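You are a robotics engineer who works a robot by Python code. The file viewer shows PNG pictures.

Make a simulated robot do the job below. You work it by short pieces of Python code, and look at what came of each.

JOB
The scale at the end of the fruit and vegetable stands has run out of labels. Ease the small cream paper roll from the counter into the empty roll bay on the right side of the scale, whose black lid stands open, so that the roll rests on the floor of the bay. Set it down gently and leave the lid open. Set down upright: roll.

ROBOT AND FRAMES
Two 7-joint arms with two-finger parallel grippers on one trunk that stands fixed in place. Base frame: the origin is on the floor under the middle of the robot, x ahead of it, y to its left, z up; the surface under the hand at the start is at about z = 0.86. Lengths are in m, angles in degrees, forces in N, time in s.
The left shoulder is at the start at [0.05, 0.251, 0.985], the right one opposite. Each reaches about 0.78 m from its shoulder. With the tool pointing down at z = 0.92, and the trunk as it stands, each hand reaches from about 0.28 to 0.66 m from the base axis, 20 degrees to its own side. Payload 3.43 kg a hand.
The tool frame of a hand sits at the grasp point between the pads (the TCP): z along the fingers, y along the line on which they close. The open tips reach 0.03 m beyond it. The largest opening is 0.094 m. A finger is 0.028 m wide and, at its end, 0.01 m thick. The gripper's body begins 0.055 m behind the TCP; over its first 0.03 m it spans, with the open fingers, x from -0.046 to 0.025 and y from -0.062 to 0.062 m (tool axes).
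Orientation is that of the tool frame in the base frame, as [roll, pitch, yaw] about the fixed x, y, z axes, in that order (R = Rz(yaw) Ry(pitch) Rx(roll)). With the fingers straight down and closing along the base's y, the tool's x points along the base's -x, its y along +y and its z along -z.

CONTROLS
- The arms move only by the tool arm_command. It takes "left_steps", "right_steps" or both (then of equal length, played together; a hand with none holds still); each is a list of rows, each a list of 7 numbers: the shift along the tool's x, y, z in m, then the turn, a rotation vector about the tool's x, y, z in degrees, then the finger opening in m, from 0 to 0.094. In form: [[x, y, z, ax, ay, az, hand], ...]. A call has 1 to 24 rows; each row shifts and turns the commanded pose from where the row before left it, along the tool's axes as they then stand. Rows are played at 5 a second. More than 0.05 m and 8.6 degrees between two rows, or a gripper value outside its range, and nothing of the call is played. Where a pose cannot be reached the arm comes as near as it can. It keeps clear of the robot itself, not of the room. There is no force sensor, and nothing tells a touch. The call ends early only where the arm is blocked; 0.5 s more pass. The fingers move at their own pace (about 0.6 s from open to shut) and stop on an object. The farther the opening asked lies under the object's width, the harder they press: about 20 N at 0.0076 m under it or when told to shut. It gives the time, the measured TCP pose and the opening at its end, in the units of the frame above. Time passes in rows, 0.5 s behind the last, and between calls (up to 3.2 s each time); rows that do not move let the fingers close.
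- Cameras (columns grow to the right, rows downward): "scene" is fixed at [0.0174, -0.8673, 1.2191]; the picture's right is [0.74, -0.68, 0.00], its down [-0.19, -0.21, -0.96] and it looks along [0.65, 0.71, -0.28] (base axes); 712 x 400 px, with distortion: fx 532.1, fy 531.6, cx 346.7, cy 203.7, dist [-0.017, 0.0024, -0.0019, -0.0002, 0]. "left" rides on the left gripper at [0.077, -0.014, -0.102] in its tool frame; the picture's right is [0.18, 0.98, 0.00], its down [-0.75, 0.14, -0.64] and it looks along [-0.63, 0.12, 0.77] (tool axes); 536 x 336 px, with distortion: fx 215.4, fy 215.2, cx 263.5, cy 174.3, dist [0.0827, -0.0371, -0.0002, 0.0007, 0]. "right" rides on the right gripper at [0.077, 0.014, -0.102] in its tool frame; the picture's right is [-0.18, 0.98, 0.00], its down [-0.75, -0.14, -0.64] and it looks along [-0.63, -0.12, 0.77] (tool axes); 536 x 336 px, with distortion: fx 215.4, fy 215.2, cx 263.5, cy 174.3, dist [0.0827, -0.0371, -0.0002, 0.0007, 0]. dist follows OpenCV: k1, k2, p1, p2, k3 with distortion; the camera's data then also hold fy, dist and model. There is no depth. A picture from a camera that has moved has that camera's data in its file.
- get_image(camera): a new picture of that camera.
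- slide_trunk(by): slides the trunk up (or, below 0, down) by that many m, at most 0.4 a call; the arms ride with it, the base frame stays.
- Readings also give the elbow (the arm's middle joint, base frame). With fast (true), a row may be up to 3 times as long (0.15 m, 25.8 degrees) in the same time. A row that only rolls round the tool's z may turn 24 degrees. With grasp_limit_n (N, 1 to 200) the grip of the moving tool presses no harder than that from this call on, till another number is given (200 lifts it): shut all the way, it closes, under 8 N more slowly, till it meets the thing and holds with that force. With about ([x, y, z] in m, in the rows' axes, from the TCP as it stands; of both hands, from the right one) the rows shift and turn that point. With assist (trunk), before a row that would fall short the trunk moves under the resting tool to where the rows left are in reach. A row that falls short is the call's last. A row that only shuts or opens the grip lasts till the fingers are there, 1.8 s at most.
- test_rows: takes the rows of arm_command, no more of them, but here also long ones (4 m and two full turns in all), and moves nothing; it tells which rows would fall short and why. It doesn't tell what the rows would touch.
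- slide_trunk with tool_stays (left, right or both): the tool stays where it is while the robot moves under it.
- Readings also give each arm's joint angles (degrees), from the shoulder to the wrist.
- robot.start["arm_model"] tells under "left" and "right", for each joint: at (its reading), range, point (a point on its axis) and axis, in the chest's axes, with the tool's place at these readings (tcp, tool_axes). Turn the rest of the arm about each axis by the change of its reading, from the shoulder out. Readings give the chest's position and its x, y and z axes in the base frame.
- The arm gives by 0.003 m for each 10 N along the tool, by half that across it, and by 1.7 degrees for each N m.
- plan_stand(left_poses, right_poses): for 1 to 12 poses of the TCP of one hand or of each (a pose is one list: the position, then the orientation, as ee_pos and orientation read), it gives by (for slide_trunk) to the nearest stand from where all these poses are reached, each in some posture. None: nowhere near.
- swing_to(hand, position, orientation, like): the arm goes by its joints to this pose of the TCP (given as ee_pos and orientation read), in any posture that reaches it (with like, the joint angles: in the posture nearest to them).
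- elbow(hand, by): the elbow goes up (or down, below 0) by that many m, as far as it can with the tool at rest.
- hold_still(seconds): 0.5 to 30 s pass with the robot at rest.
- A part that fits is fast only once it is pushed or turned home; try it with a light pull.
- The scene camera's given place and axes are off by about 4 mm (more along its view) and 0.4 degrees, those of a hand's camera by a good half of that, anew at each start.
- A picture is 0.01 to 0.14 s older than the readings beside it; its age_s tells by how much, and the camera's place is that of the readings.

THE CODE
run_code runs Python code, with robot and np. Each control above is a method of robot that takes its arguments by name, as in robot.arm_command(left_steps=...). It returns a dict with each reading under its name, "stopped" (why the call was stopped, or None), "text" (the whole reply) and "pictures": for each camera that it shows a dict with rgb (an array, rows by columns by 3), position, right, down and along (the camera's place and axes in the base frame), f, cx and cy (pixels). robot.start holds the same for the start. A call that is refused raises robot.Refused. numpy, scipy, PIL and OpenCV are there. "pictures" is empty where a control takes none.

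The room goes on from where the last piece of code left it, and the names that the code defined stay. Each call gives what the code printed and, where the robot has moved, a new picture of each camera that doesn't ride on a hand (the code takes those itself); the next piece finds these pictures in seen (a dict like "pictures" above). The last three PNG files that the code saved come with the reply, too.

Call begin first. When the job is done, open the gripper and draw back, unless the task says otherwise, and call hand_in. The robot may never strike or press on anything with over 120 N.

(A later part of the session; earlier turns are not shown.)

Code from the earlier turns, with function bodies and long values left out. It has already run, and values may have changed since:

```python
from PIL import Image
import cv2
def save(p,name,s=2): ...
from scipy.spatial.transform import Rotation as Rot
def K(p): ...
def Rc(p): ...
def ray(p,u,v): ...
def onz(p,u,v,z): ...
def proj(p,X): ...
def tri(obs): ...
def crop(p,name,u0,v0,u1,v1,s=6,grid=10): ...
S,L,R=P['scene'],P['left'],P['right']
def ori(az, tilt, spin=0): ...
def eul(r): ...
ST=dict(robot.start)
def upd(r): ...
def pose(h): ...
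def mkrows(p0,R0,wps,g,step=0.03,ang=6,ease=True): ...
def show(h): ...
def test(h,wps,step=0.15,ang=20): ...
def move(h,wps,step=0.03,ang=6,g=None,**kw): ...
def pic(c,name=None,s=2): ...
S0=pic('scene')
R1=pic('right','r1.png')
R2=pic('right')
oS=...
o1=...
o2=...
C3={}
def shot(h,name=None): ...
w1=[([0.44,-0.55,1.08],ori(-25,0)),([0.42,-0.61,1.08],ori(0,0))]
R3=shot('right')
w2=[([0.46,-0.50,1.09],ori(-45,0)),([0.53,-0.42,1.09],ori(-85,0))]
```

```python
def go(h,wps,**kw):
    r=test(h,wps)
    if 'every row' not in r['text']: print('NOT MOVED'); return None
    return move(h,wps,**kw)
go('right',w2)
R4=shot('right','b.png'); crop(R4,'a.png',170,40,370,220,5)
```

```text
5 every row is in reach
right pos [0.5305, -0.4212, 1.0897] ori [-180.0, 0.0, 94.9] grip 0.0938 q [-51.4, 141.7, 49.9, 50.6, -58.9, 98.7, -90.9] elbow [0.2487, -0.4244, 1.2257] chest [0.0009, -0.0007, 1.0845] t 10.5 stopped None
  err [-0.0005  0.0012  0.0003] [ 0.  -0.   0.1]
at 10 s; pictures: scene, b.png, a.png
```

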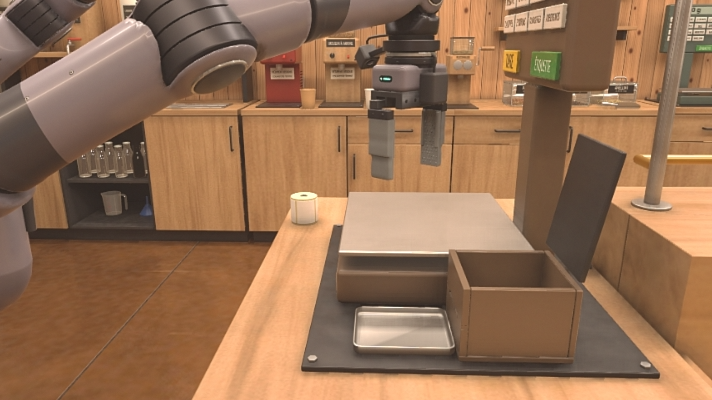

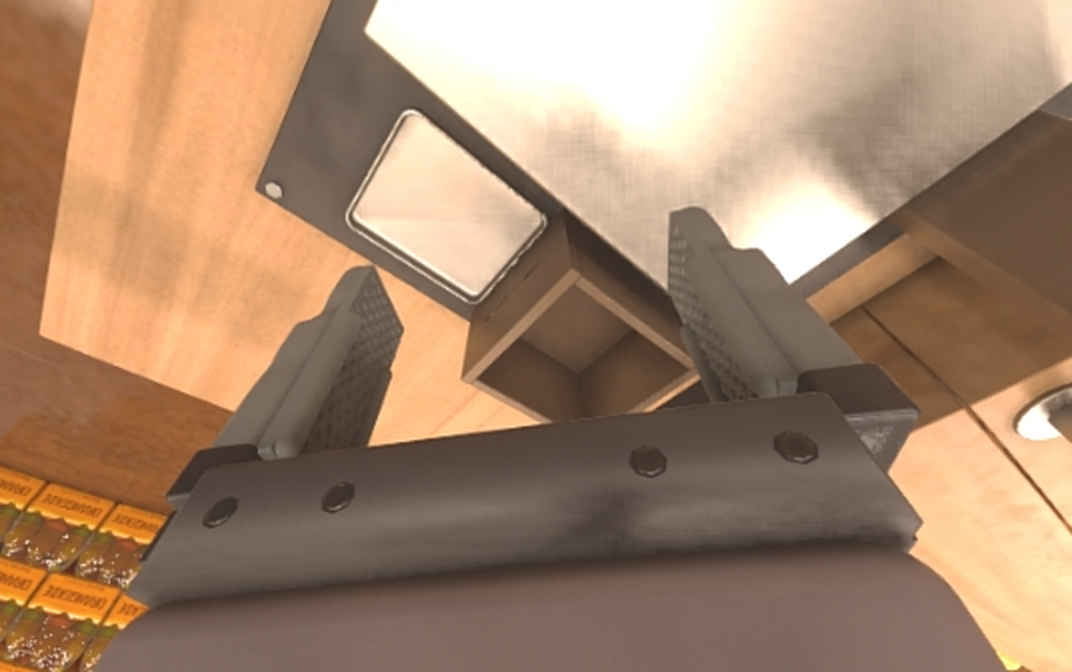

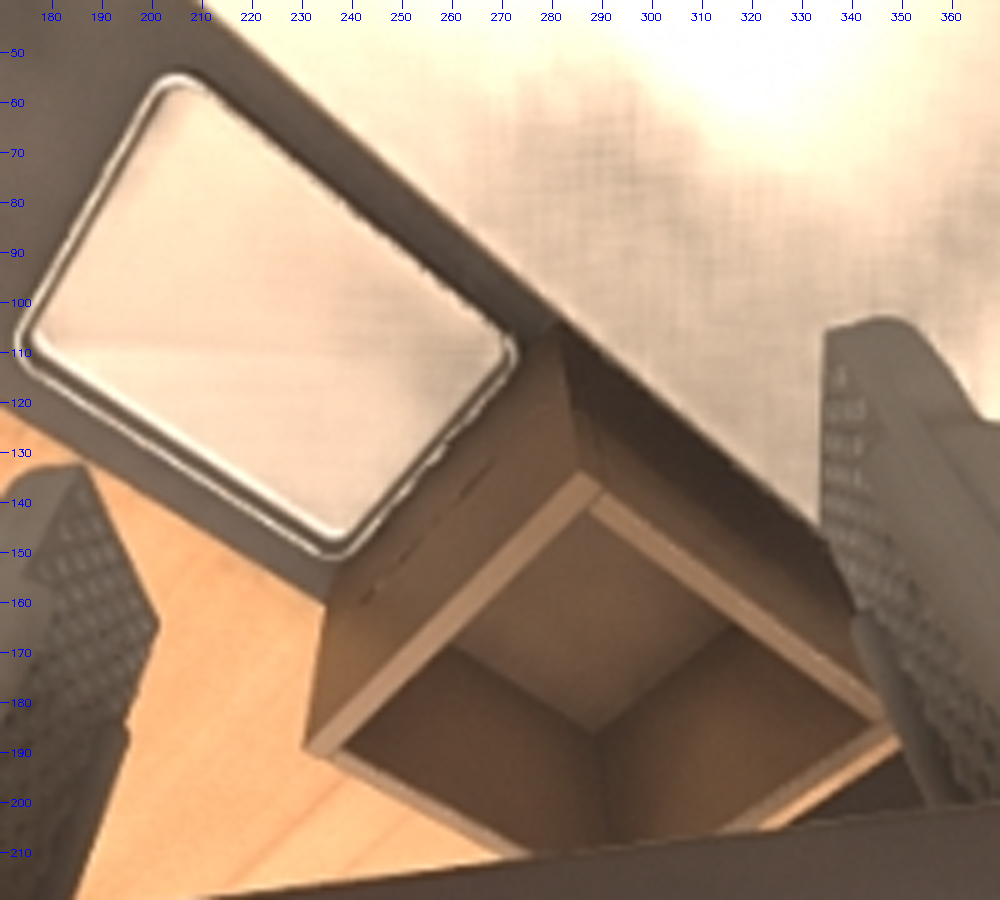

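```python
o3=dict(fl=(285.3,117.7),ifl=(287.9,125.1),fr=(253.1,194.1),ifr=(257.9,192.7),Fb=(313.1,174.1),bolt2=(241.3,190.3))
o4=dict(bl=(285.7,133.7),ibl=(287.1,141.7),fl=(230.3,189.1),ifl=(237.7,188.9),ibr=(344.1,184.1),Ff=(288.5,186.1),bolt1=(136.5,94.5))
oS.update(bolt1=(312.2,357.8),bolt2=(645,363.7))
R1['tool']=(np.array([0.4498,-0.4701,1.141]),Rot.from_euler('xyz',[-179.7,-0.2,135.0],degrees=True))
go('left',[([0.42,0.27,1.17],ori(0,10))])
roll=np.array([0.671,-0.019,0.89])
for t in (30,35,40):
    print(t)
    test('right',[([0.52,-0.25,1.09],ori(-30,15)),([0.57,-0.06,1.03],ori(20,t)),(roll+[0,0,0.01],ori(20,t))])
```

```text
2 every row is in reach
left pos [0.4184, 0.2714, 1.1707] ori [-179.9, 10.0, 179.8] grip 0.094 q [133.6, 48.1, -96.4, 92.9, -66.1, 107.1, -132.9] elbow [0.2055, 0.4609, 1.2293] chest [0.0007, -0.0005, 1.0848] t 13.0 stopped None
  err [ 0.0016 -0.0014 -0.0007] [ 0.0985 -0.0002  0.2174]
30
8 right hand would fall short: row 4, 5, 6, 7, 8 (row 4: joint 1, 2 at its end (1 is at the shoulder); short by 0.013 m and 3.0 degrees; another posture of the arm reaches the last pose; with assist the robot looks for a place from which the rows are in reach)
35
8 right hand would fall short: row 4, 5, 6, 7, 8 (row 4: joint 1, 2 at its end (1 is at the shoulder); short by 0.008 m and 2.0 degrees; another posture of the arm reaches the last pose; with assist the robot looks for a place from which the rows are in reach)
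40
8 right hand would fall short: row 5, 6, 7, 8 (row 5: joint 1, 2 at its end (1 is at the shoulder); short by 0.065 m and 17.0 degrees; another posture of the arm reaches the last pose; with assist the robot looks for a place from which the rows are in reach)
at 13 s; pictures: scene
```

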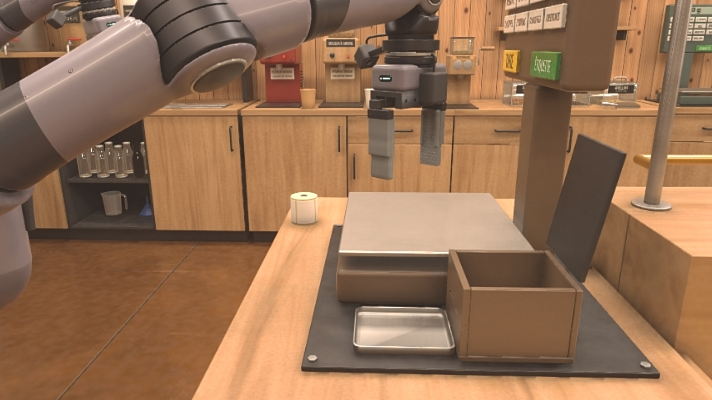

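```python
from scipy.optimize import least_squares
AM=robot.start['arm_model']
def fk(h,q,cz,full=False):
    m=AM[h];Rm=np.eye(3);t=np.zeros(3);pts=[]
    for i in range(7):
        a=np.array(m['axis'][i]);a=a/np.linalg.norm(a);p=np.array(m['point'][i])
        pts.append(Rm@p+t)
        Ri=Rot.from_rotvec(a*np.radians(q[i]-m['at'][i])).as_matrix()
        t=t+Rm@(p-Ri@p);Rm=Rm@Ri
    c=np.array([0.001,0,cz])
    Rt=Rm@np.array(m['tool_axes']).T
    if full: return np.array(pts)+c
    return Rm@np.array(m['tcp'])+t+c,Rot.from_matrix(Rt)
p,Rr=fk('right',ST['right_joint angles'],ST['chest position'][2]);print(p,eul(Rr),pose('right')[0],ST['right_orientation'])
def ik(h,p,Rr,cz,q0,margin=3,w=1e-4):
    rg=np.array(AM[h]['range']);lo,hi=rg[:,0]+margin,rg[:,1]-margin
    q0=np.clip(q0,lo+.01,hi-.01)
    def f(q):
        pp,RR=fk(h,q,cz);return np.r_[pp-p,0.2*(RR*Rr.inv()).as_rotvec(),w*np.radians(q-q0)]
    s=least_squares(f,q0,bounds=(lo,hi),max_nfev=100)
    return s.x,np.linalg.norm(s.fun[:6])
rng=np.random.default_rng(0)
def sols(h,p,Rr,cz,n=14):
    rg=np.array(AM[h]['range']);out=[]
    for i in range(n):
        q,e=ik(h,np.array(p),Rr,cz,rng.uniform(rg[:,0],rg[:,1]))
        if e<0.001: out.append(q)
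    out.sort(key=lambda q:q[0])
    for q in out: print('  ',np.round(q),'elbow',fk(h,q,cz,True)[3])
    return out
print('roll');a=sols('right',roll+[0,0,0.01],ori(20,38),1.06)
print('bay');b=sols('right',[0.556,-0.563,0.93],ori(-45,18),1.11)
```

```text
[ 0.5321 -0.4201  1.0882] [-179.8926356706228, 0.004798585822349038, 95.14609236359328] [ 0.5305 -0.4211  1.0896] [-180.0, 0.0, 95.1]
roll
   [ 69.  -4. -43.  51.  30. -73.  17.] elbow [ 0.3332 -0.217   0.9694]
   [ 76.   1. -61.  51.  45. -67.  25.] elbow [ 0.3426 -0.2403  0.9977]
   [ 78.   2. -65.  51.  49. -66.  26.] elbow [ 0.3443 -0.2445  1.0056]
   [  82.    4.  -75.   51. -123.   62. -151.] elbow [ 0.3472 -0.2512  1.0243]
   [  92.    4.  -97.   51. -104.   53. -146.] elbow [ 0.3492 -0.2542  1.0687]
   [ 105.   -1. -126.   51.  -76.   39. -146.] elbow [ 0.3419 -0.2319  1.1233]
   [ 109.   -5. -140.   51.  122.  -33.   30.] elbow [ 0.335  -0.2124  1.1429]
bay
   [ 58.  38.  -8.  56.  21. -99.  25.] elbow [ 0.2611 -0.4341  1.0034]
   [ 60.  45. -22.  56.  34. -96.  31.] elbow [ 0.2489 -0.4551  1.0192]
   [  73.   55.  -57.   56. -121.   86. -139.] elbow [ 0.2315 -0.4847  1.0668]
   [ 82.   4.  74.  56. 110.  81. 168.] elbow [ 0.3443 -0.2914  1.073 ]
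   [ 92.   3.  94.  56.  90.  70. 166.] elbow [ 0.3471 -0.2865  1.1203]
   [ 99.   4. 108.  56.  76.  63. 167.] elbow [ 0.3435 -0.2926  1.1518]
   [105.   7. 118.  56.  64.  57. 169.] elbow [ 0.3376 -0.3026  1.175 ]
   [ 105.   55. -119.   56.   94.  -68.   45.] elbow [ 0.2305 -0.4862  1.1488]
at 13 s; pictures: none, as the robot has not moved
```

```python
cz=ST['chest position'][2]
qc=np.array(ST['right_joint angles'])
pA=np.array([0.33,-0.47,1.13]);RA=ori(-45,10)
qA,e=ik('right',pA,RA,cz,qc,w=1e-3);print(qA,e)
qB,e=ik('right',pA,RA,cz,np.array([115,60,-120,90,-70,90,-135.]),w=1e-3);print(qB,e)
for s in np.linspace(0,1,9):
    q=qA+(qB-qA)*s;p,Rr=fk('right',q,cz);print(np.round(q),p,Rr.as_matrix()[:,2],fk('right',q,cz,True)[3])
go('right',[(pA,RA)])
```

```text
[   1.2886  107.1584   31.3235  102.7261  -73.5203  112.     -115.4761] 1.8198158652242332e-05
[ 167.       74.2812 -134.287   101.217   -76.2544  112.     -114.2076] 0.021436800866708072
[   1.  107.   31.  103.  -74.  112. -115.] [ 0.33 -0.47  1.13] [ 0.1228 -0.1228 -0.9848] [ 0.0659 -0.5325  1.1829]
[  22.  103.   11.  103.  -74.  112. -115.] [ 0.3121 -0.4958  1.1133] [ 0.1303 -0.0494 -0.9902] [ 0.0427 -0.5403  1.1578]
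[  43.   99.  -10.  102.  -74.  112. -115.] [ 0.3073 -0.5044  1.0913] [ 0.1385  0.0393 -0.9896] [ 0.0365 -0.5457  1.1296]
[  63.   95.  -31.  102.  -75.  112. -115.] [ 0.3153 -0.498   1.0729] [ 0.1405  0.1153 -0.9833] [ 0.0454 -0.5486  1.1069]
[  84.   91.  -51.  102.  -75.  112. -115.] [ 0.3308 -0.4819  1.0643] [ 0.1343  0.1558 -0.9786] [ 0.0641 -0.549   1.096 ]
[ 105.   87.  -72.  102.  -75.  112. -115.] [ 0.3468 -0.4638  1.0675] [ 0.1261  0.1474 -0.981 ] [ 0.0848 -0.5471  1.1002]
[ 126.   83.  -93.  102.  -76.  112. -115.] [ 0.3576 -0.4512  1.0806] [ 0.1242  0.0899 -0.9882] [ 0.0993 -0.5436  1.1181]
[ 146.   78. -114.  101.  -76.  112. -114.] [ 0.3595 -0.4504  1.1007] [ 0.1312 -0.0043 -0.9913] [ 0.1008 -0.539   1.1452]
[ 167.   74. -134.  101.  -76.  112. -114.] [ 0.3495 -0.4645  1.1245] [ 0.1405 -0.1121 -0.9837] [ 0.0858 -0.5338  1.1737]
3 every row is in reach
right pos [0.3303, -0.4674, 1.131] ori [180.0, 10.1, 135.1] grip 0.0938 q [1.6, 108.0, 30.7, 102.5, -72.7, 111.4, -115.5] elbow [0.0625, -0.5296, 1.1851] chest [-0.0014, 0.001, 1.0827] t 15.1 stopped None
  err [-0.0003 -0.0026 -0.001 ] [ 0.0706  0.0708 -0.1   ]
at 15 s; pictures: scene
```

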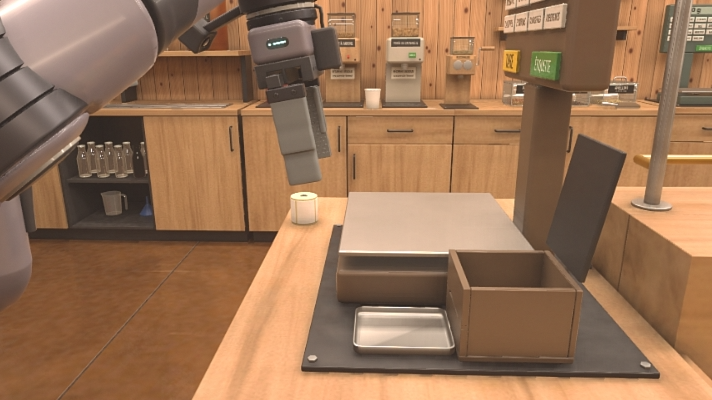

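```python
cz=ST['chest position'][2]
qA=np.array(ST['right_joint angles'])
pB=np.array([0.47,-0.28,1.09]);RB=ori(-15,30)
qB,e=ik('right',pB,RB,cz,np.array([120,45,-115,90,-70,80,-135.]),w=1e-3);print(qB,e)
for s in np.linspace(0,1,9):
    q=qA+(qB-qA)*s;p,Rr=fk('right',q,cz);print(np.round(q),p,Rr.as_matrix()[:,2],fk('right',q,cz,True)[3])
```

```text
[ 135.9899   52.0905 -112.9322  109.7728  -87.6683   83.8116 -111.3451] 5.9161656904878665e-06
[   2.  108.   31.  102.  -73.  111. -116.] [ 0.3307 -0.468   1.1299] [ 0.1236 -0.12   -0.9851] [ 0.0654 -0.5311  1.1848]
[  18.  101.   13.  103.  -75.  108. -115.] [ 0.3299 -0.4867  1.0974] [ 0.1723 -0.0145 -0.9849] [ 0.0502 -0.5425  1.1469]
[  35.   94.   -5.  104.  -76.  105. -114.] [ 0.3455 -0.4804  1.0642] [ 0.2168  0.0937 -0.9717] [ 0.0563 -0.5482  1.1098]
[  52.   87.  -23.  105.  -78.  101. -114.] [ 0.3736 -0.4513  1.0406] [ 0.2491  0.1821 -0.9512] [ 0.0807 -0.548   1.0829]
[  69.   80.  -41.  106.  -80.   98. -113.] [ 0.4054 -0.4061  1.0318] [ 0.2706  0.231  -0.9346] [ 0.1165 -0.542   1.0735]
[  86.   73.  -59.  107.  -82.   94. -113.] [ 0.4325 -0.3551  1.0364] [ 0.293   0.2262 -0.929 ] [ 0.1546 -0.5309  1.0851]
[ 102.   66.  -77.  108.  -84.   91. -112.] [ 0.4511 -0.3101  1.0492] [ 0.3325  0.1615 -0.9292] [ 0.1854 -0.5153  1.1169]
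[ 119.   59.  -95.  109.  -86.   87. -112.] [ 0.4626 -0.2823  1.0666] [ 0.3983  0.0392 -0.9164] [ 0.2003 -0.4962  1.1642]
[ 136.   52. -113.  110.  -88.   84. -111.] [ 0.47 -0.28  1.09] [ 0.4829 -0.1294 -0.866 ] [ 0.1937 -0.4746  1.2193]
at 15 s; pictures: none, as the robot has not moved
```

```python
pB=np.array([0.47,-0.28,1.135])
qB,e=ik('right',pB,RB,cz,qB,w=1e-3);print(qB,e)
try:
    r=upd(robot.swing_to(hand='right',position=[float(x) for x in pB],orientation=eul(RB),like=[float(x) for x in qB]));print(r['text'])
except robot.Refused as e: print('refused',e)
for t in (33,36,40):
    print(t)
    test('right',[([0.57,-0.06,1.03],ori(20,t)),(roll+[0,0,0.01],ori(20,t))])
```

```text
[ 139.1777   49.664  -110.3685  103.8819  -83.2768   88.165  -115.3942] 1.5153731685914314e-06
time_s: 20.1
left_ee_pos: [0.4192, 0.2702, 1.1706]
left_orientation: [-179.9, 10.0, 179.9]
left_grip_width: 0.094
left_joint angles: [134.7, 47.7, -97.8, 92.5, -65.5, 106.6, -133.2]
left_elbow: [0.2037, 0.4591, 1.235]
right_ee_pos: [0.4688, -0.2802, 1.136]
right_orientation: [179.7, 29.8, 164.7]
right_grip_width: 0.0938
right_joint angles: [136.5, 50.2, -107.1, 103.6, -84.5, 89.7, -115.2]
right_elbow: [0.1947, -0.4689, 1.229]
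trunk travel left (down, up): [-0.3, 0.132]
chest position: [-0.0016, 0.001, 1.0832]
chest axes: [[1.0, 0.0, 0.0], [0.0, 1.0, 0.0], [0.0, 0.0, 1.0]]
33
4 every row is in reach
36
4 every row is in reach
40
4 every row is in reach
at 20 s; pictures: scene
```

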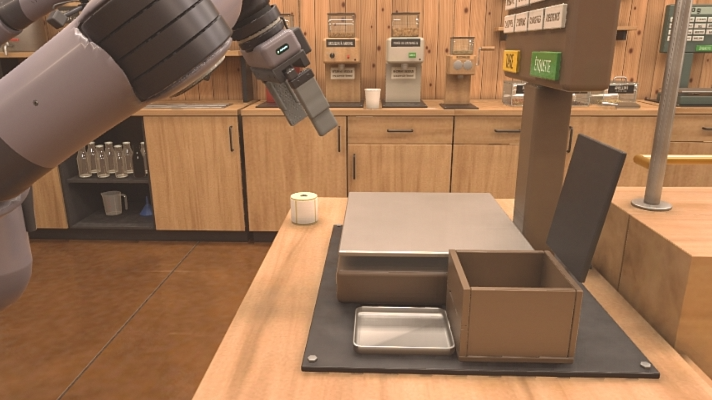

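```python
go('right',[([0.58,-0.06,1.03],ori(20,20))])
R5=shot('right','a.png')
for t in (22,25,28,30):
    print(t)
    test('right',[([0.64,-0.03,0.97],ori(20,t)),([0.666,-0.021,0.91],ori(20,t))])
```

```text
2 every row is in reach
right pos [0.5808, -0.06, 1.0284] ori [-179.6, 19.8, -159.5] grip 0.0938 q [111.7, 11.9, -102.6, 65.1, -78.2, 75.3, -148.0] elbow [0.3281, -0.2951, 1.1904] chest [-0.0007, -0.0009, 1.0865] t 22.4 stopped None
  err [-0.0008  0.      0.0016] [ 0.4221 -0.0575 -0.3638]
22
2 every row is in reach
25
2 every row is in reach
28
2 every row is in reach
30
2 every row is in reach
at 22 s; pictures: scene, a.png
```

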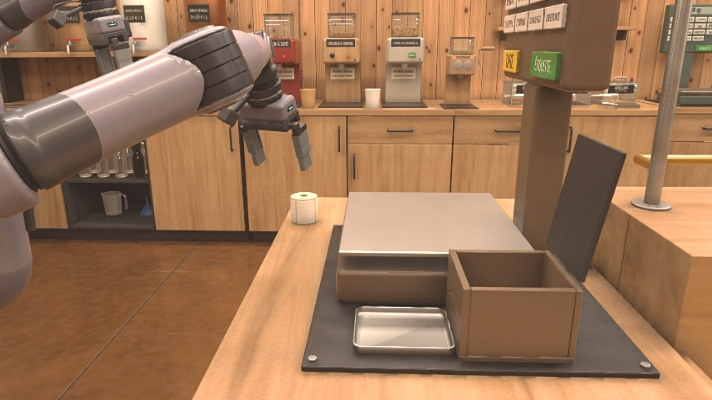

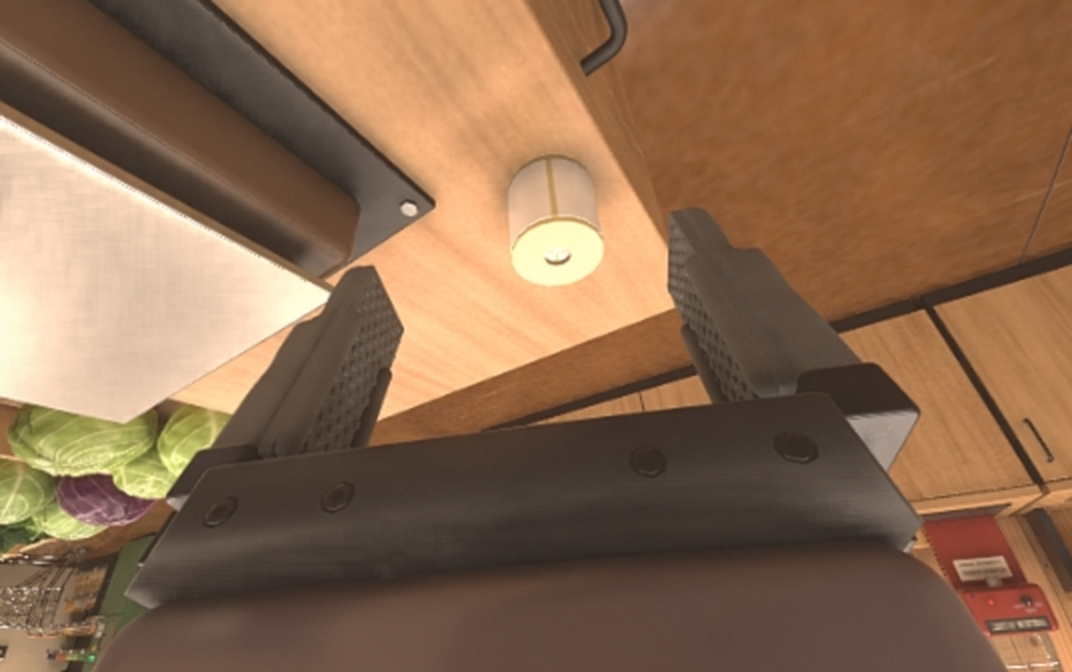

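```python
cz=ST['chest position'][2]
for t in (18,20,22,24,26,28,30):
    q,e=ik('right',np.array([0.666,-0.021,0.91]),ori(20,t),cz,np.array(ST['right_joint angles']),margin=0.5);print(t,np.round(q),round(e,4))
crop(R5,'a.png',190,60,320,160,8)
go('right',[([0.635,-0.075,1.0],ori(40,24))])
R6=shot('right');crop(R6,'b.png',130,50,340,200,5)
go('right',[([0.60,0.01,1.0],ori(0,25))])
R7=shot('right');crop(R7,'c.png',130,50,340,200,5)
```

```text
18 [  91.  -14.  -93.   14.  -90.   70. -171.] 0.0088
20 [  90.  -14.  -93.   14.  -90.   69. -171.] 0.0042
22 [  92.  -13. -104.   16.  -79.   66. -171.] 0.0
24 [  93.   -8. -105.   26.  -81.   63. -165.] 0.0
26 [  94.   -5. -106.   33.  -83.   60. -161.] 0.0
28 [  95.   -3. -106.   37.  -84.   57. -158.] 0.0
30 [  95.   -1. -107.   42.  -86.   55. -154.] 0.0
2 right hand would fall short: row 2 (row 2: joint 7 at its end (1 is at the shoulder); short by 0.013 m and 4.0 degrees; another posture of the arm reaches the last pose; with assist the robot looks for a place from which the rows are in reach)
NOT MOVED
2 every row is in reach
right pos [0.5999, 0.0103, 1.0003] ori [179.7, 25.1, 179.7] grip 0.0938 q [109.0, -4.3, -107.3, 52.2, -84.4, 72.8, -123.2] elbow [0.3307, -0.2083, 1.1768] chest [-0.0006, -0.0009, 1.0865] t 23.7 stopped None
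  err [ 0.0001 -0.0003 -0.0003] [-0.2715  0.1007  0.173 ]
at 24 s; pictures: scene, a.png, b.png, c.png
```

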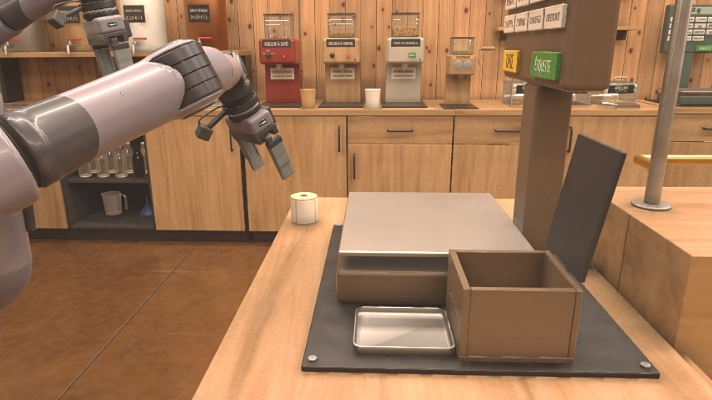

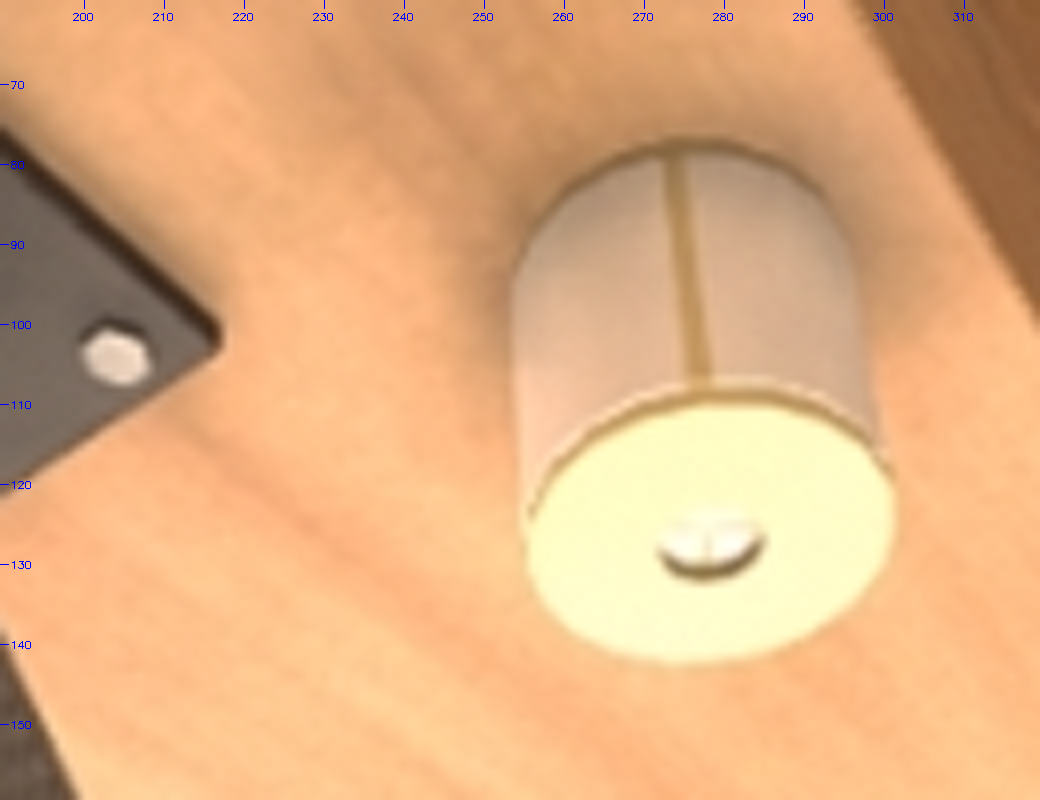

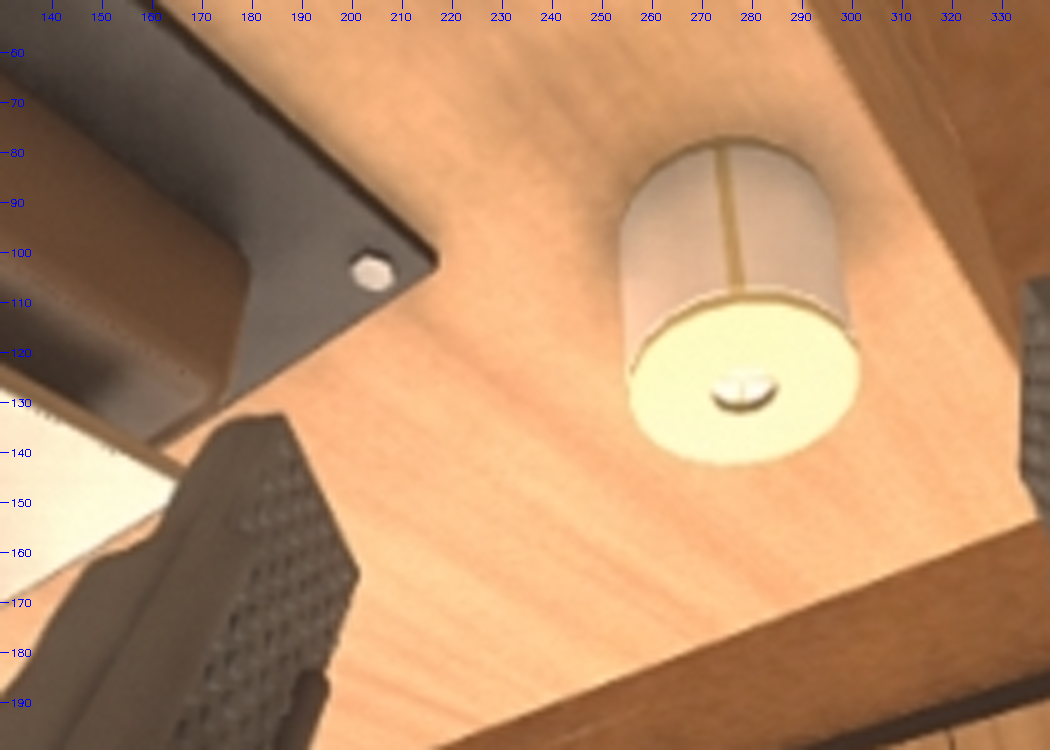

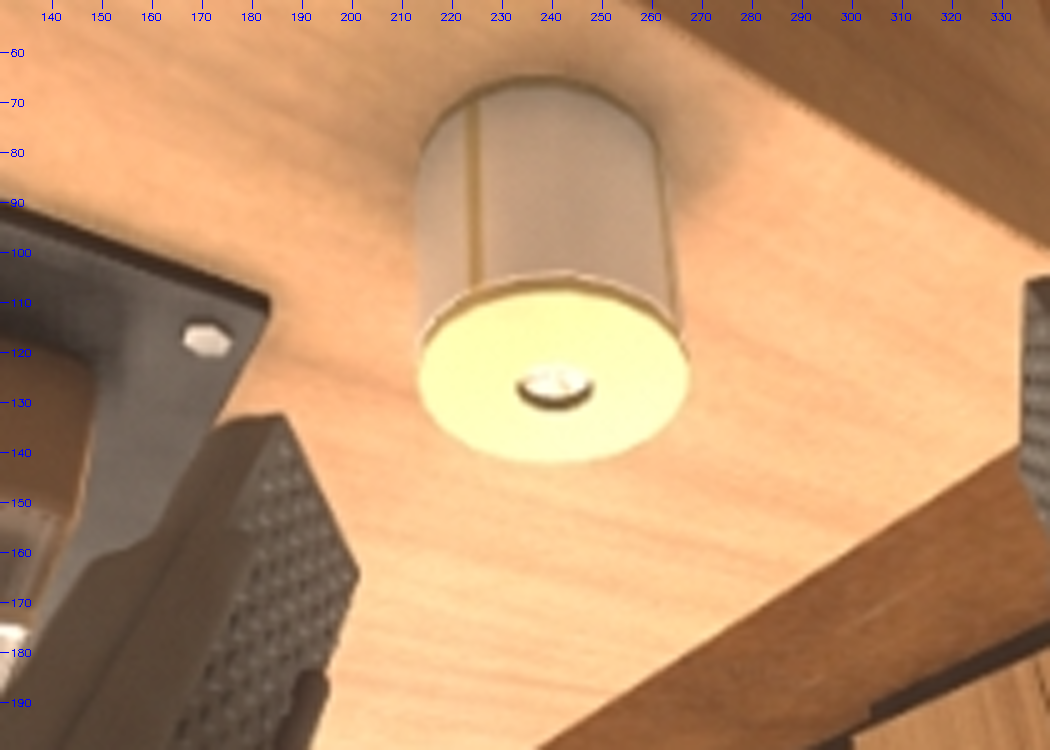

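```python
R['tool']=(np.array(robot.start['right_ee_pos']),Rot.from_euler('xyz',robot.start['right_orientation'],degrees=True))
o0=dict(top=(484.7,219.3),bolt1=(235.3,95.5))
o5=dict(top=(278.4,127.1),bolt3=(204.1,104.0))
o7=dict(top=(240.5,126.7),bolt3=(170.9,117.5))
oS.update(top=(303.4,194.8),bolt3=(338,224.8))
views=[(R,o0),(R1,o1),(R2,o2),(R3,o3),(R4,o4),(R5,o5),(R7,o7),(S,oS)]
def corr(p,x):
    q=dict(p);M=Rc(p)
    q['position']=np.array(p['position'])+M@x[:3];M2=M@Rot.from_rotvec(x[3:6]).as_matrix()
    q['right'],q['down'],q['along']=M2.T;return q
def bundle(views):
    names=sorted({k for p,o in views for k in o})
    X0=np.array([tri([(p,*o[k]) for p,o in views if k in o])[0] for k in names])
    nv=len(views)
    def f(x):
        xh,xs=x[:6],x[6:12];xv=x[12:12+6*nv].reshape(nv,6);X=x[12+6*nv:].reshape(-1,3);r=[]
        for i,(p,o) in enumerate(views):
            q=corr(p,(xh if 'tool' in p else xs)+xv[i])
            ks=list(o);r+=list(((proj(q,X[[names.index(k) for k in ks]])-np.array([o[k] for k in ks]))/0.45).ravel())
        r+=list(xh[:3]/0.0022)+list(xh[3:]/np.radians(.25))+list(xs[:3]/0.004)+list(xs[3:]/np.radians(.4))
        r+=list((xv[:,:3]/0.0005).ravel())+list((xv[:,3:]/np.radians(.08)).ravel())
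        return np.array(r)
    s=least_squares(f,np.r_[np.zeros(12+6*nv),X0.ravel()],x_scale=0.001)
    cov=np.linalg.inv(s.jac.T@s.jac);sd=np.sqrt(np.diag(cov))
    print('cost',s.cost,len(s.fun),'hand',s.x[:3],np.degrees(s.x[3:6]),sd[:3],'scene',s.x[6:9],np.degrees(s.x[9:12]))
    X=s.x[12+6*nv:].reshape(-1,3);sX=sd[12+6*nv:].reshape(-1,3)
    for k,a,b in zip(names,X,sX): print(k,a,b)
    return s.x[:6],s.x[6:12],dict(zip(names,X))
xh,xs,PT=bundle(views)
```

```text
cost 23.1472502703753 162 hand [0.0002 0.0017 0.0024] [-0.1769  0.1988 -0.0067] [0.001  0.0015 0.0015] scene [0.0052 0.0016 0.0009] [-0.1764 -0.6017  0.2814]
Fb [ 0.6369 -0.57    0.8763] [0.0021 0.0013 0.0036]
Ff [ 0.562  -0.6439  0.8772] [0.0013 0.0024 0.0038]
bl [ 0.5542 -0.4763  0.9616] [0.0008 0.0008 0.0021]
bolt1 [ 0.3484 -0.4449  0.8736] [0.001  0.0009 0.0022]
bolt2 [ 0.614  -0.7099  0.8736] [0.0017 0.001  0.0026]
bolt3 [ 0.6835 -0.1078  0.874 ] [0.0015 0.001  0.0021]
br [ 0.6445 -0.5674  0.9613] [0.0012 0.0009 0.0022]
fl [ 0.4703 -0.5615  0.9611] [0.0007 0.0008 0.0021]
fr [ 0.5606 -0.6512  0.9604] [0.0009 0.0009 0.0022]
ibl [ 0.5553 -0.4878  0.961 ] [0.0008 0.0008 0.0021]
ibr [ 0.6345 -0.5669  0.9614] [0.001  0.0009 0.0021]
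ifl [ 0.481  -0.5623  0.9611] [0.0007 0.0008 0.0021]
ifr [ 0.5602 -0.6419  0.9613] [0.0009 0.0009 0.0021]
top [ 0.6657 -0.0175  0.92  ] [0.0017 0.0009 0.002 ]
at 24 s; pictures: none, as the robot has not moved
```

```python
def cc(p): return corr(p,xh if 'tool' in p else xs)
for kk,ff in(('ifr','Ff'),('ibr','Fb')):
  for p,o in views:
    if ff in o:
        oo,d=ray(cc(p),*o[ff]);c=PT[kk]
        t=(c[:2]-oo[:2])@d[:2]/(d[:2]@d[:2]); print(kk,oo+t*d)
# bottom plate seen in the scene
for k,uv in (('fl',(459,361)),('fr',(572.5,362)),('fl',(459,355.5)),('fr',(572.5,356.5))):
    oo,d=ray(cc(S),*uv);c=PT[k];t=(c[:2]-oo[:2])@d[:2]/(d[:2]@d[:2]); print(k,oo+t*d)
def circ(c,r,z,n=40): 
    a=np.linspace(0,2*np.pi,n,endpoint=False);return np.c_[c[0]+r*np.cos(a),c[1]+r*np.sin(a),np.full(n,z)]
def over(p,name,pts,box,s=6):
    u0,v0,u1,v1=box
    a=np.ascontiguousarray(cv2.resize(np.asarray(p['rgb']).astype(np.uint8)[v0:v1,u0:u1],None,fx=s,fy=s,interpolation=cv2.INTER_CUBIC))
    for u,v in proj(cc(p),pts): cv2.circle(a,(int((u-u0+.5)*s),int((v-v0+.5)*s)),2,(0,0,255),-1)
    Image.fromarray(a).save(name)
c=PT['top'];pts=np.r_[circ(c,0.028,c[2]),circ(c,0.028,0.861)]
over(R5,'a.png',pts,(230,60,320,160),8);over(R7,'b.png',pts,(195,50,285,155),8);over(S0,'c.png',pts,(275,180,335,235),12)
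```

```text
ifr [ 0.5609 -0.6414  0.8805]
ifr [ 0.5612 -0.6414  0.881 ]
ifr [ 0.5613 -0.6418  0.879 ]
ibr [ 0.6341 -0.5674  0.8809]
ibr [ 0.6341 -0.5675  0.8817]
ibr [ 0.634  -0.5703  0.8785]
fl [ 0.4703 -0.5614  0.8708]
fr [ 0.5608 -0.6516  0.8719]
fl [ 0.4701 -0.5611  0.8779]
fr [ 0.5605 -0.6509  0.8789]
at 24 s; pictures: a.png, b.png, c.png
```

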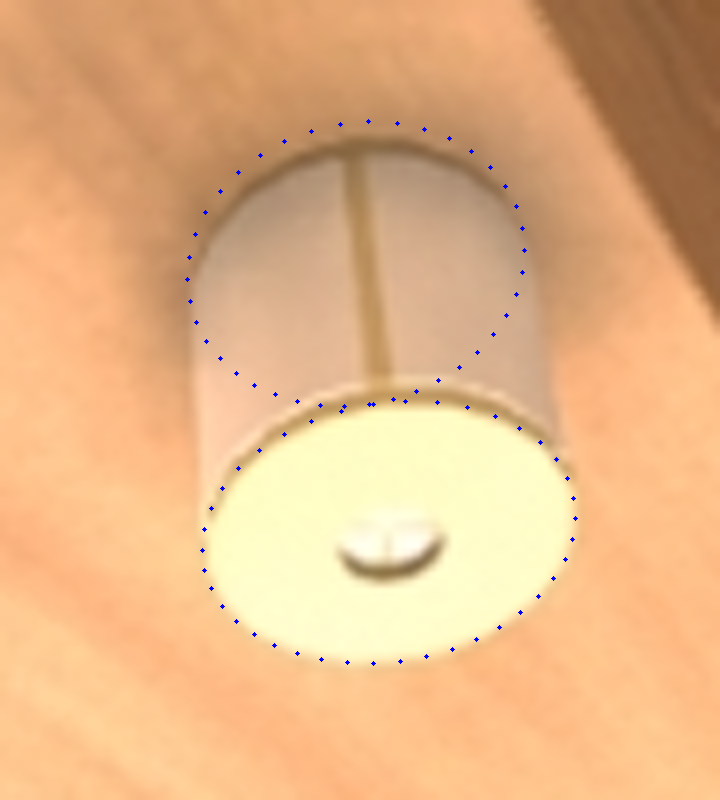

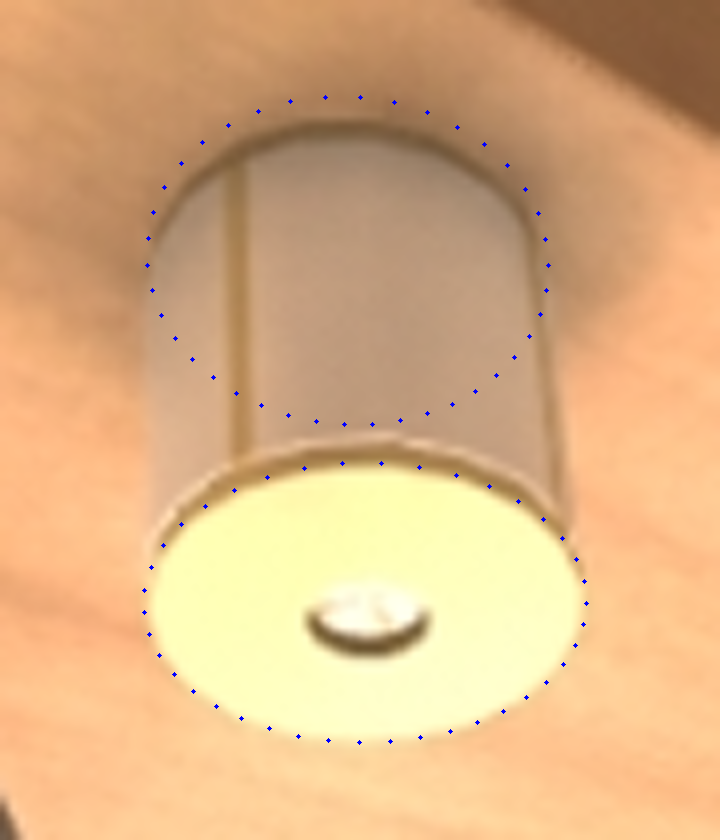

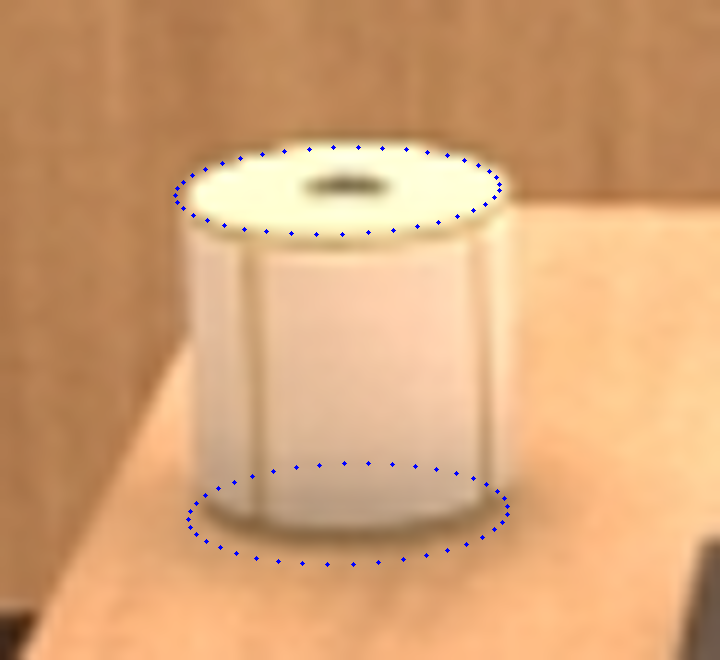

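```python
def toolray(p,u,v):
    o,d=ray(cc(p),u,v);t,Rt=p['tool'];return Rt.inv().apply(o-t),Rt.inv().apply(d)
def onx(p,u,v,x):
    o,d=toolray(p,u,v);return o+d*(x-o[0])/d[0]
crop(R2,'a.png',320,90,470,240,6);crop(R2,'b.png',70,120,220,270,6)
for n,uv in dict(tipin=(334.5,105.5),tipout=(353,105),step=(381,124.5),car=(440,183),car2=(459,203),tipinL=(186,132.5),tipoutL=(173,135),stepL=(148,162),carL=(99,225),carL2=(83,248)).items():
    print(n,onx(R2,*uv,0.014))
c=PT['top'];pts=np.r_[circ(c,0.029,c[2]-0.0015),circ(c,0.0285,0.8655)]
over(R7,'c.png',pts,(195,50,285,155),8)
```

```text
tipin [0.014  0.0484 0.0269]
tipout [0.014  0.0579 0.0231]
step [ 0.014   0.0629 -0.0031]
car [ 0.014   0.0646 -0.0456]
car2 [ 0.014   0.0646 -0.0545]
tipinL [ 0.014  -0.0463  0.0252]
tipoutL [ 0.014  -0.0549  0.0246]
stepL [ 0.014  -0.06   -0.0034]
carL [ 0.014  -0.0625 -0.0451]
carL2 [ 0.014  -0.0623 -0.0553]
at 24 s; pictures: a.png, b.png, c.png
```

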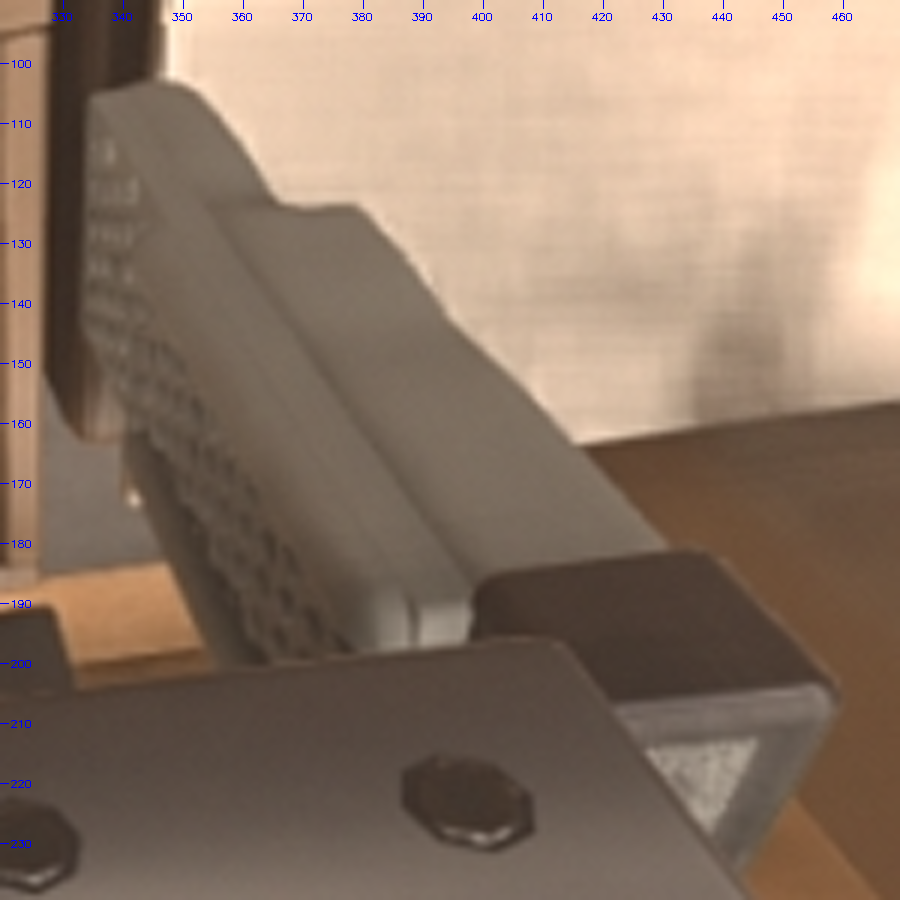

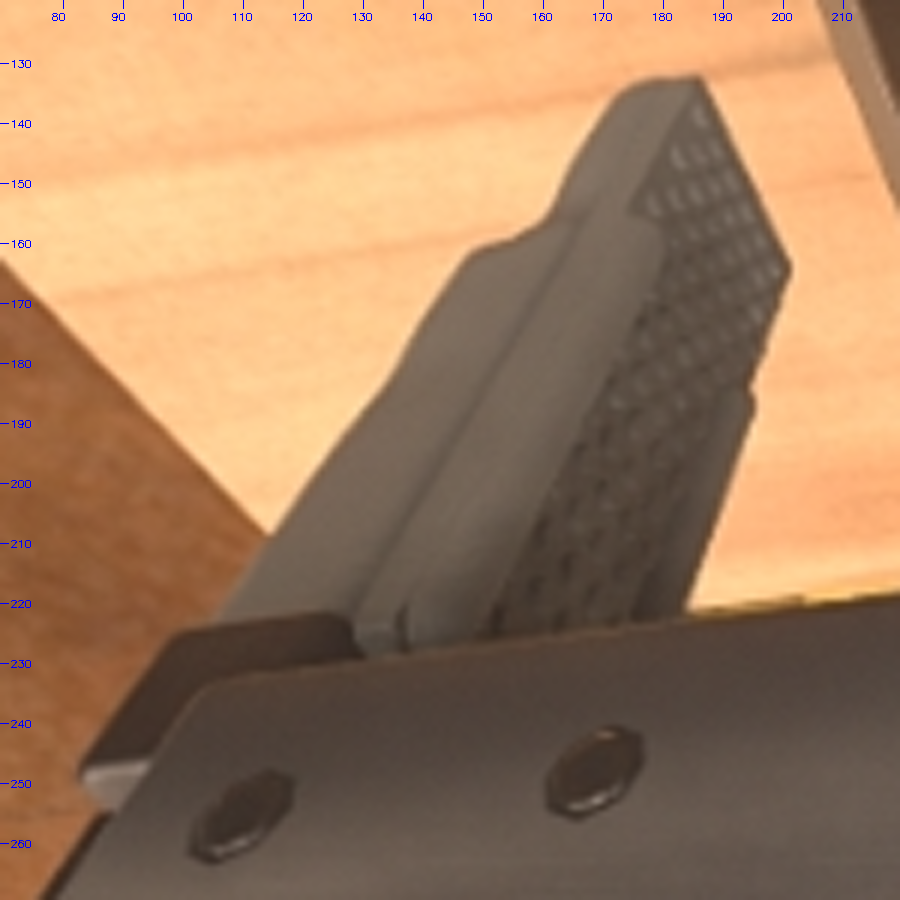

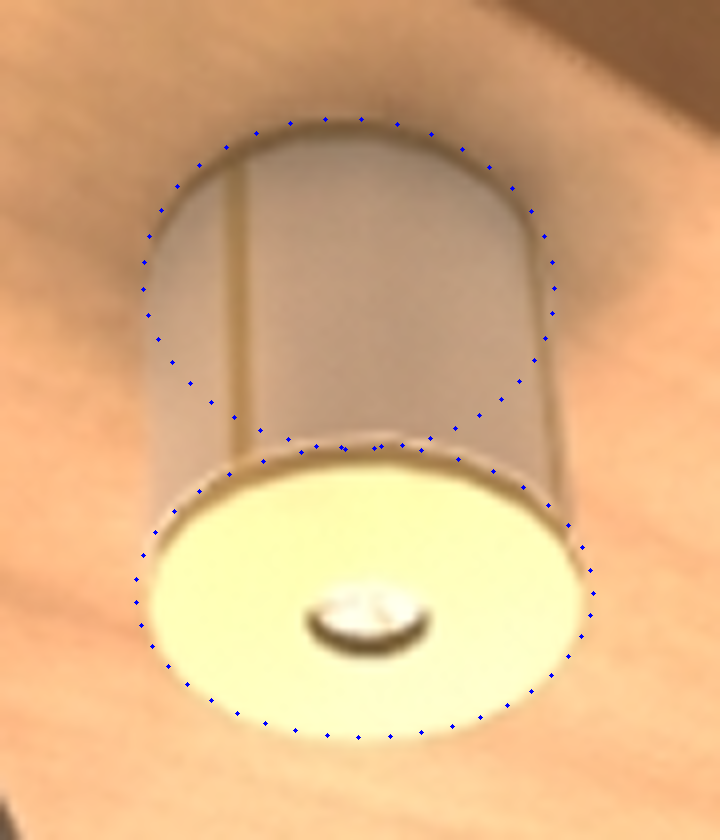

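```python
T=26;AZ=19
def dirv(a): return np.array([np.cos(np.radians(a)),np.sin(np.radians(a)),0])
rc=PT['top'].copy(); rc[:2]-=0.001*dirv(AZ+90)[:2]
Rg=ori(AZ,T); pg=np.array([rc[0],rc[1],0.915])-0.005*dirv(AZ)
tz=Rg.as_matrix()[:,2]
bay=np.mean([PT[k] for k in('ifl','ifr','ibl','ibr')],0)-0.001*dirv(45);print(bay,pg)
Rb=ori(-45,T); pb=np.array([bay[0],bay[1],0.929])-0.005*dirv(-45)
path=[(pg-0.07*tz,Rg),(pg,Rg),(pg+[-0.003,0,0.04],Rg),([0.58,-0.08,1.05],ori(10,T)),([0.50,-0.33,1.06],ori(-20,T)),([0.50,-0.505,1.06],Rb),(pb+[0,0,0.11],Rb),(pb,Rb)]
test('right',path)
go('right',path[:1],step=0.015,ang=4)
R8=shot('right')
pts=np.r_[circ(c,0.028,c[2]),circ(c,0.0285,0.8655)]
over(R8,'a.png',pts,(170,50,380,230),5)
```

```text
[ 0.557  -0.5654  0.9612] [ 0.6613 -0.02    0.915 ]
10 every row is in reach
1 every row is in reach
right pos [0.6326, -0.0297, 0.9763] ori [-179.7, 26.1, -161.0] grip 0.0938 q [103.8, 3.9, -104.6, 52.3, -83.9, 65.2, -149.6] elbow [0.3386, -0.251, 1.1512] chest [-0.0006, -0.0006, 1.0865] t 25.1 stopped None
  err [-0.0003 -0.0003  0.0016] [0.2223 0.1823 0.1317]
at 25 s; pictures: scene, a.png
```

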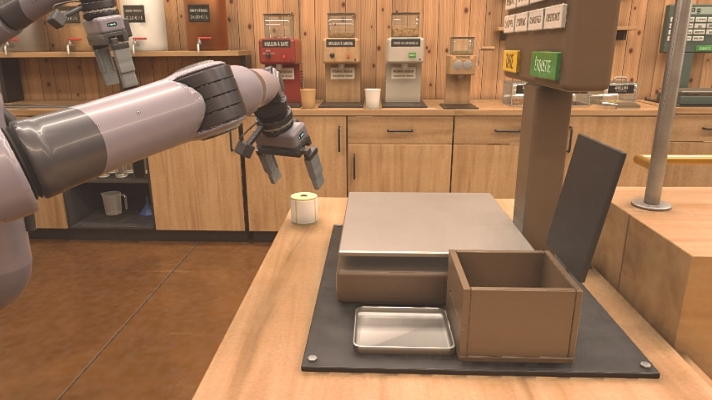

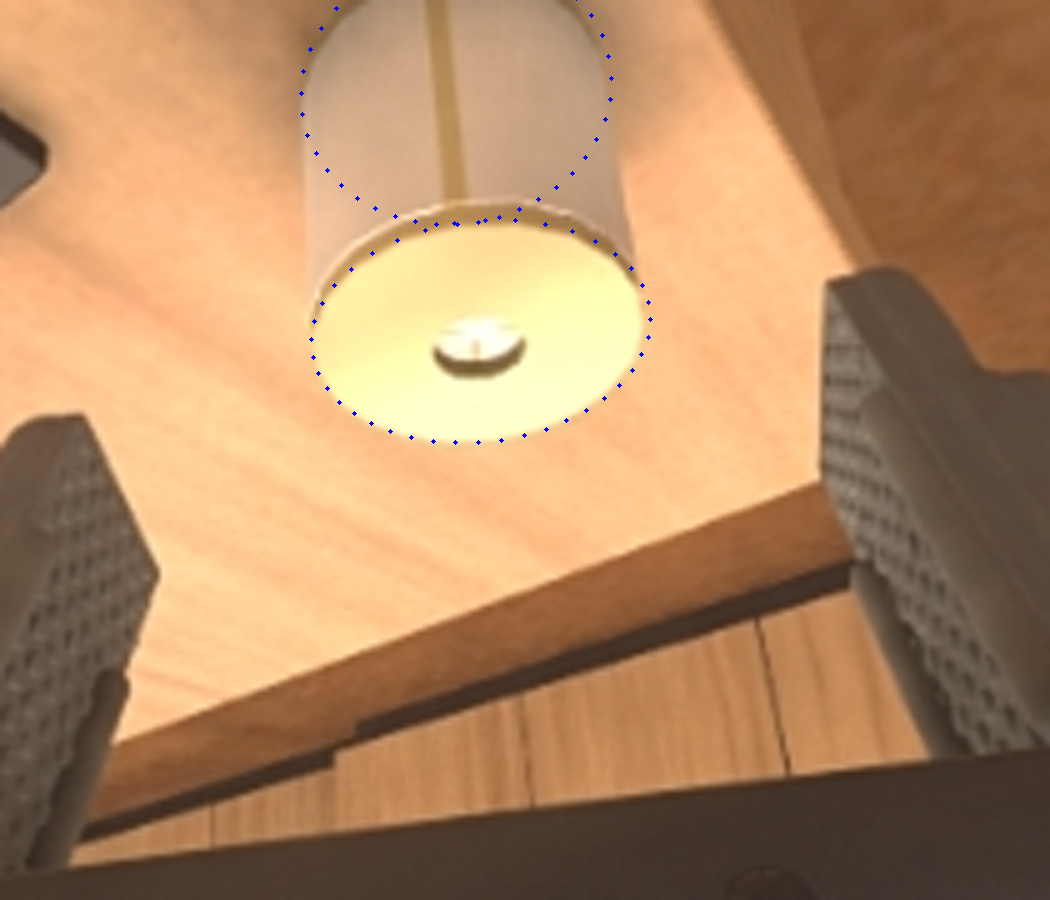

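```python
go('right',[(pg,Rg)],step=0.01,ang=4)
R9=shot('right');S9=pic('scene')
over(R9,'a.png',pts,(130,40,420,230),4)
over(S9,'b.png',pts,(235,130,365,240),8)
```

```text
1 every row is in reach
right pos [0.6682, -0.0255, 0.9433] ori [-175.1, 28.5, -158.6] grip 0.0938 q [97.5, -4.7, -106.0, 35.4, -86.6, 61.5, -157.6] elbow [0.3414, -0.207, 1.1183] chest [-0.0025, -0.0005, 1.0852] t 26.9 stopped None
  err [-0.0069  0.0055 -0.0283] [ 3.2256  3.8489 -0.1547]
at 27 s; pictures: scene, a.png, b.png
```

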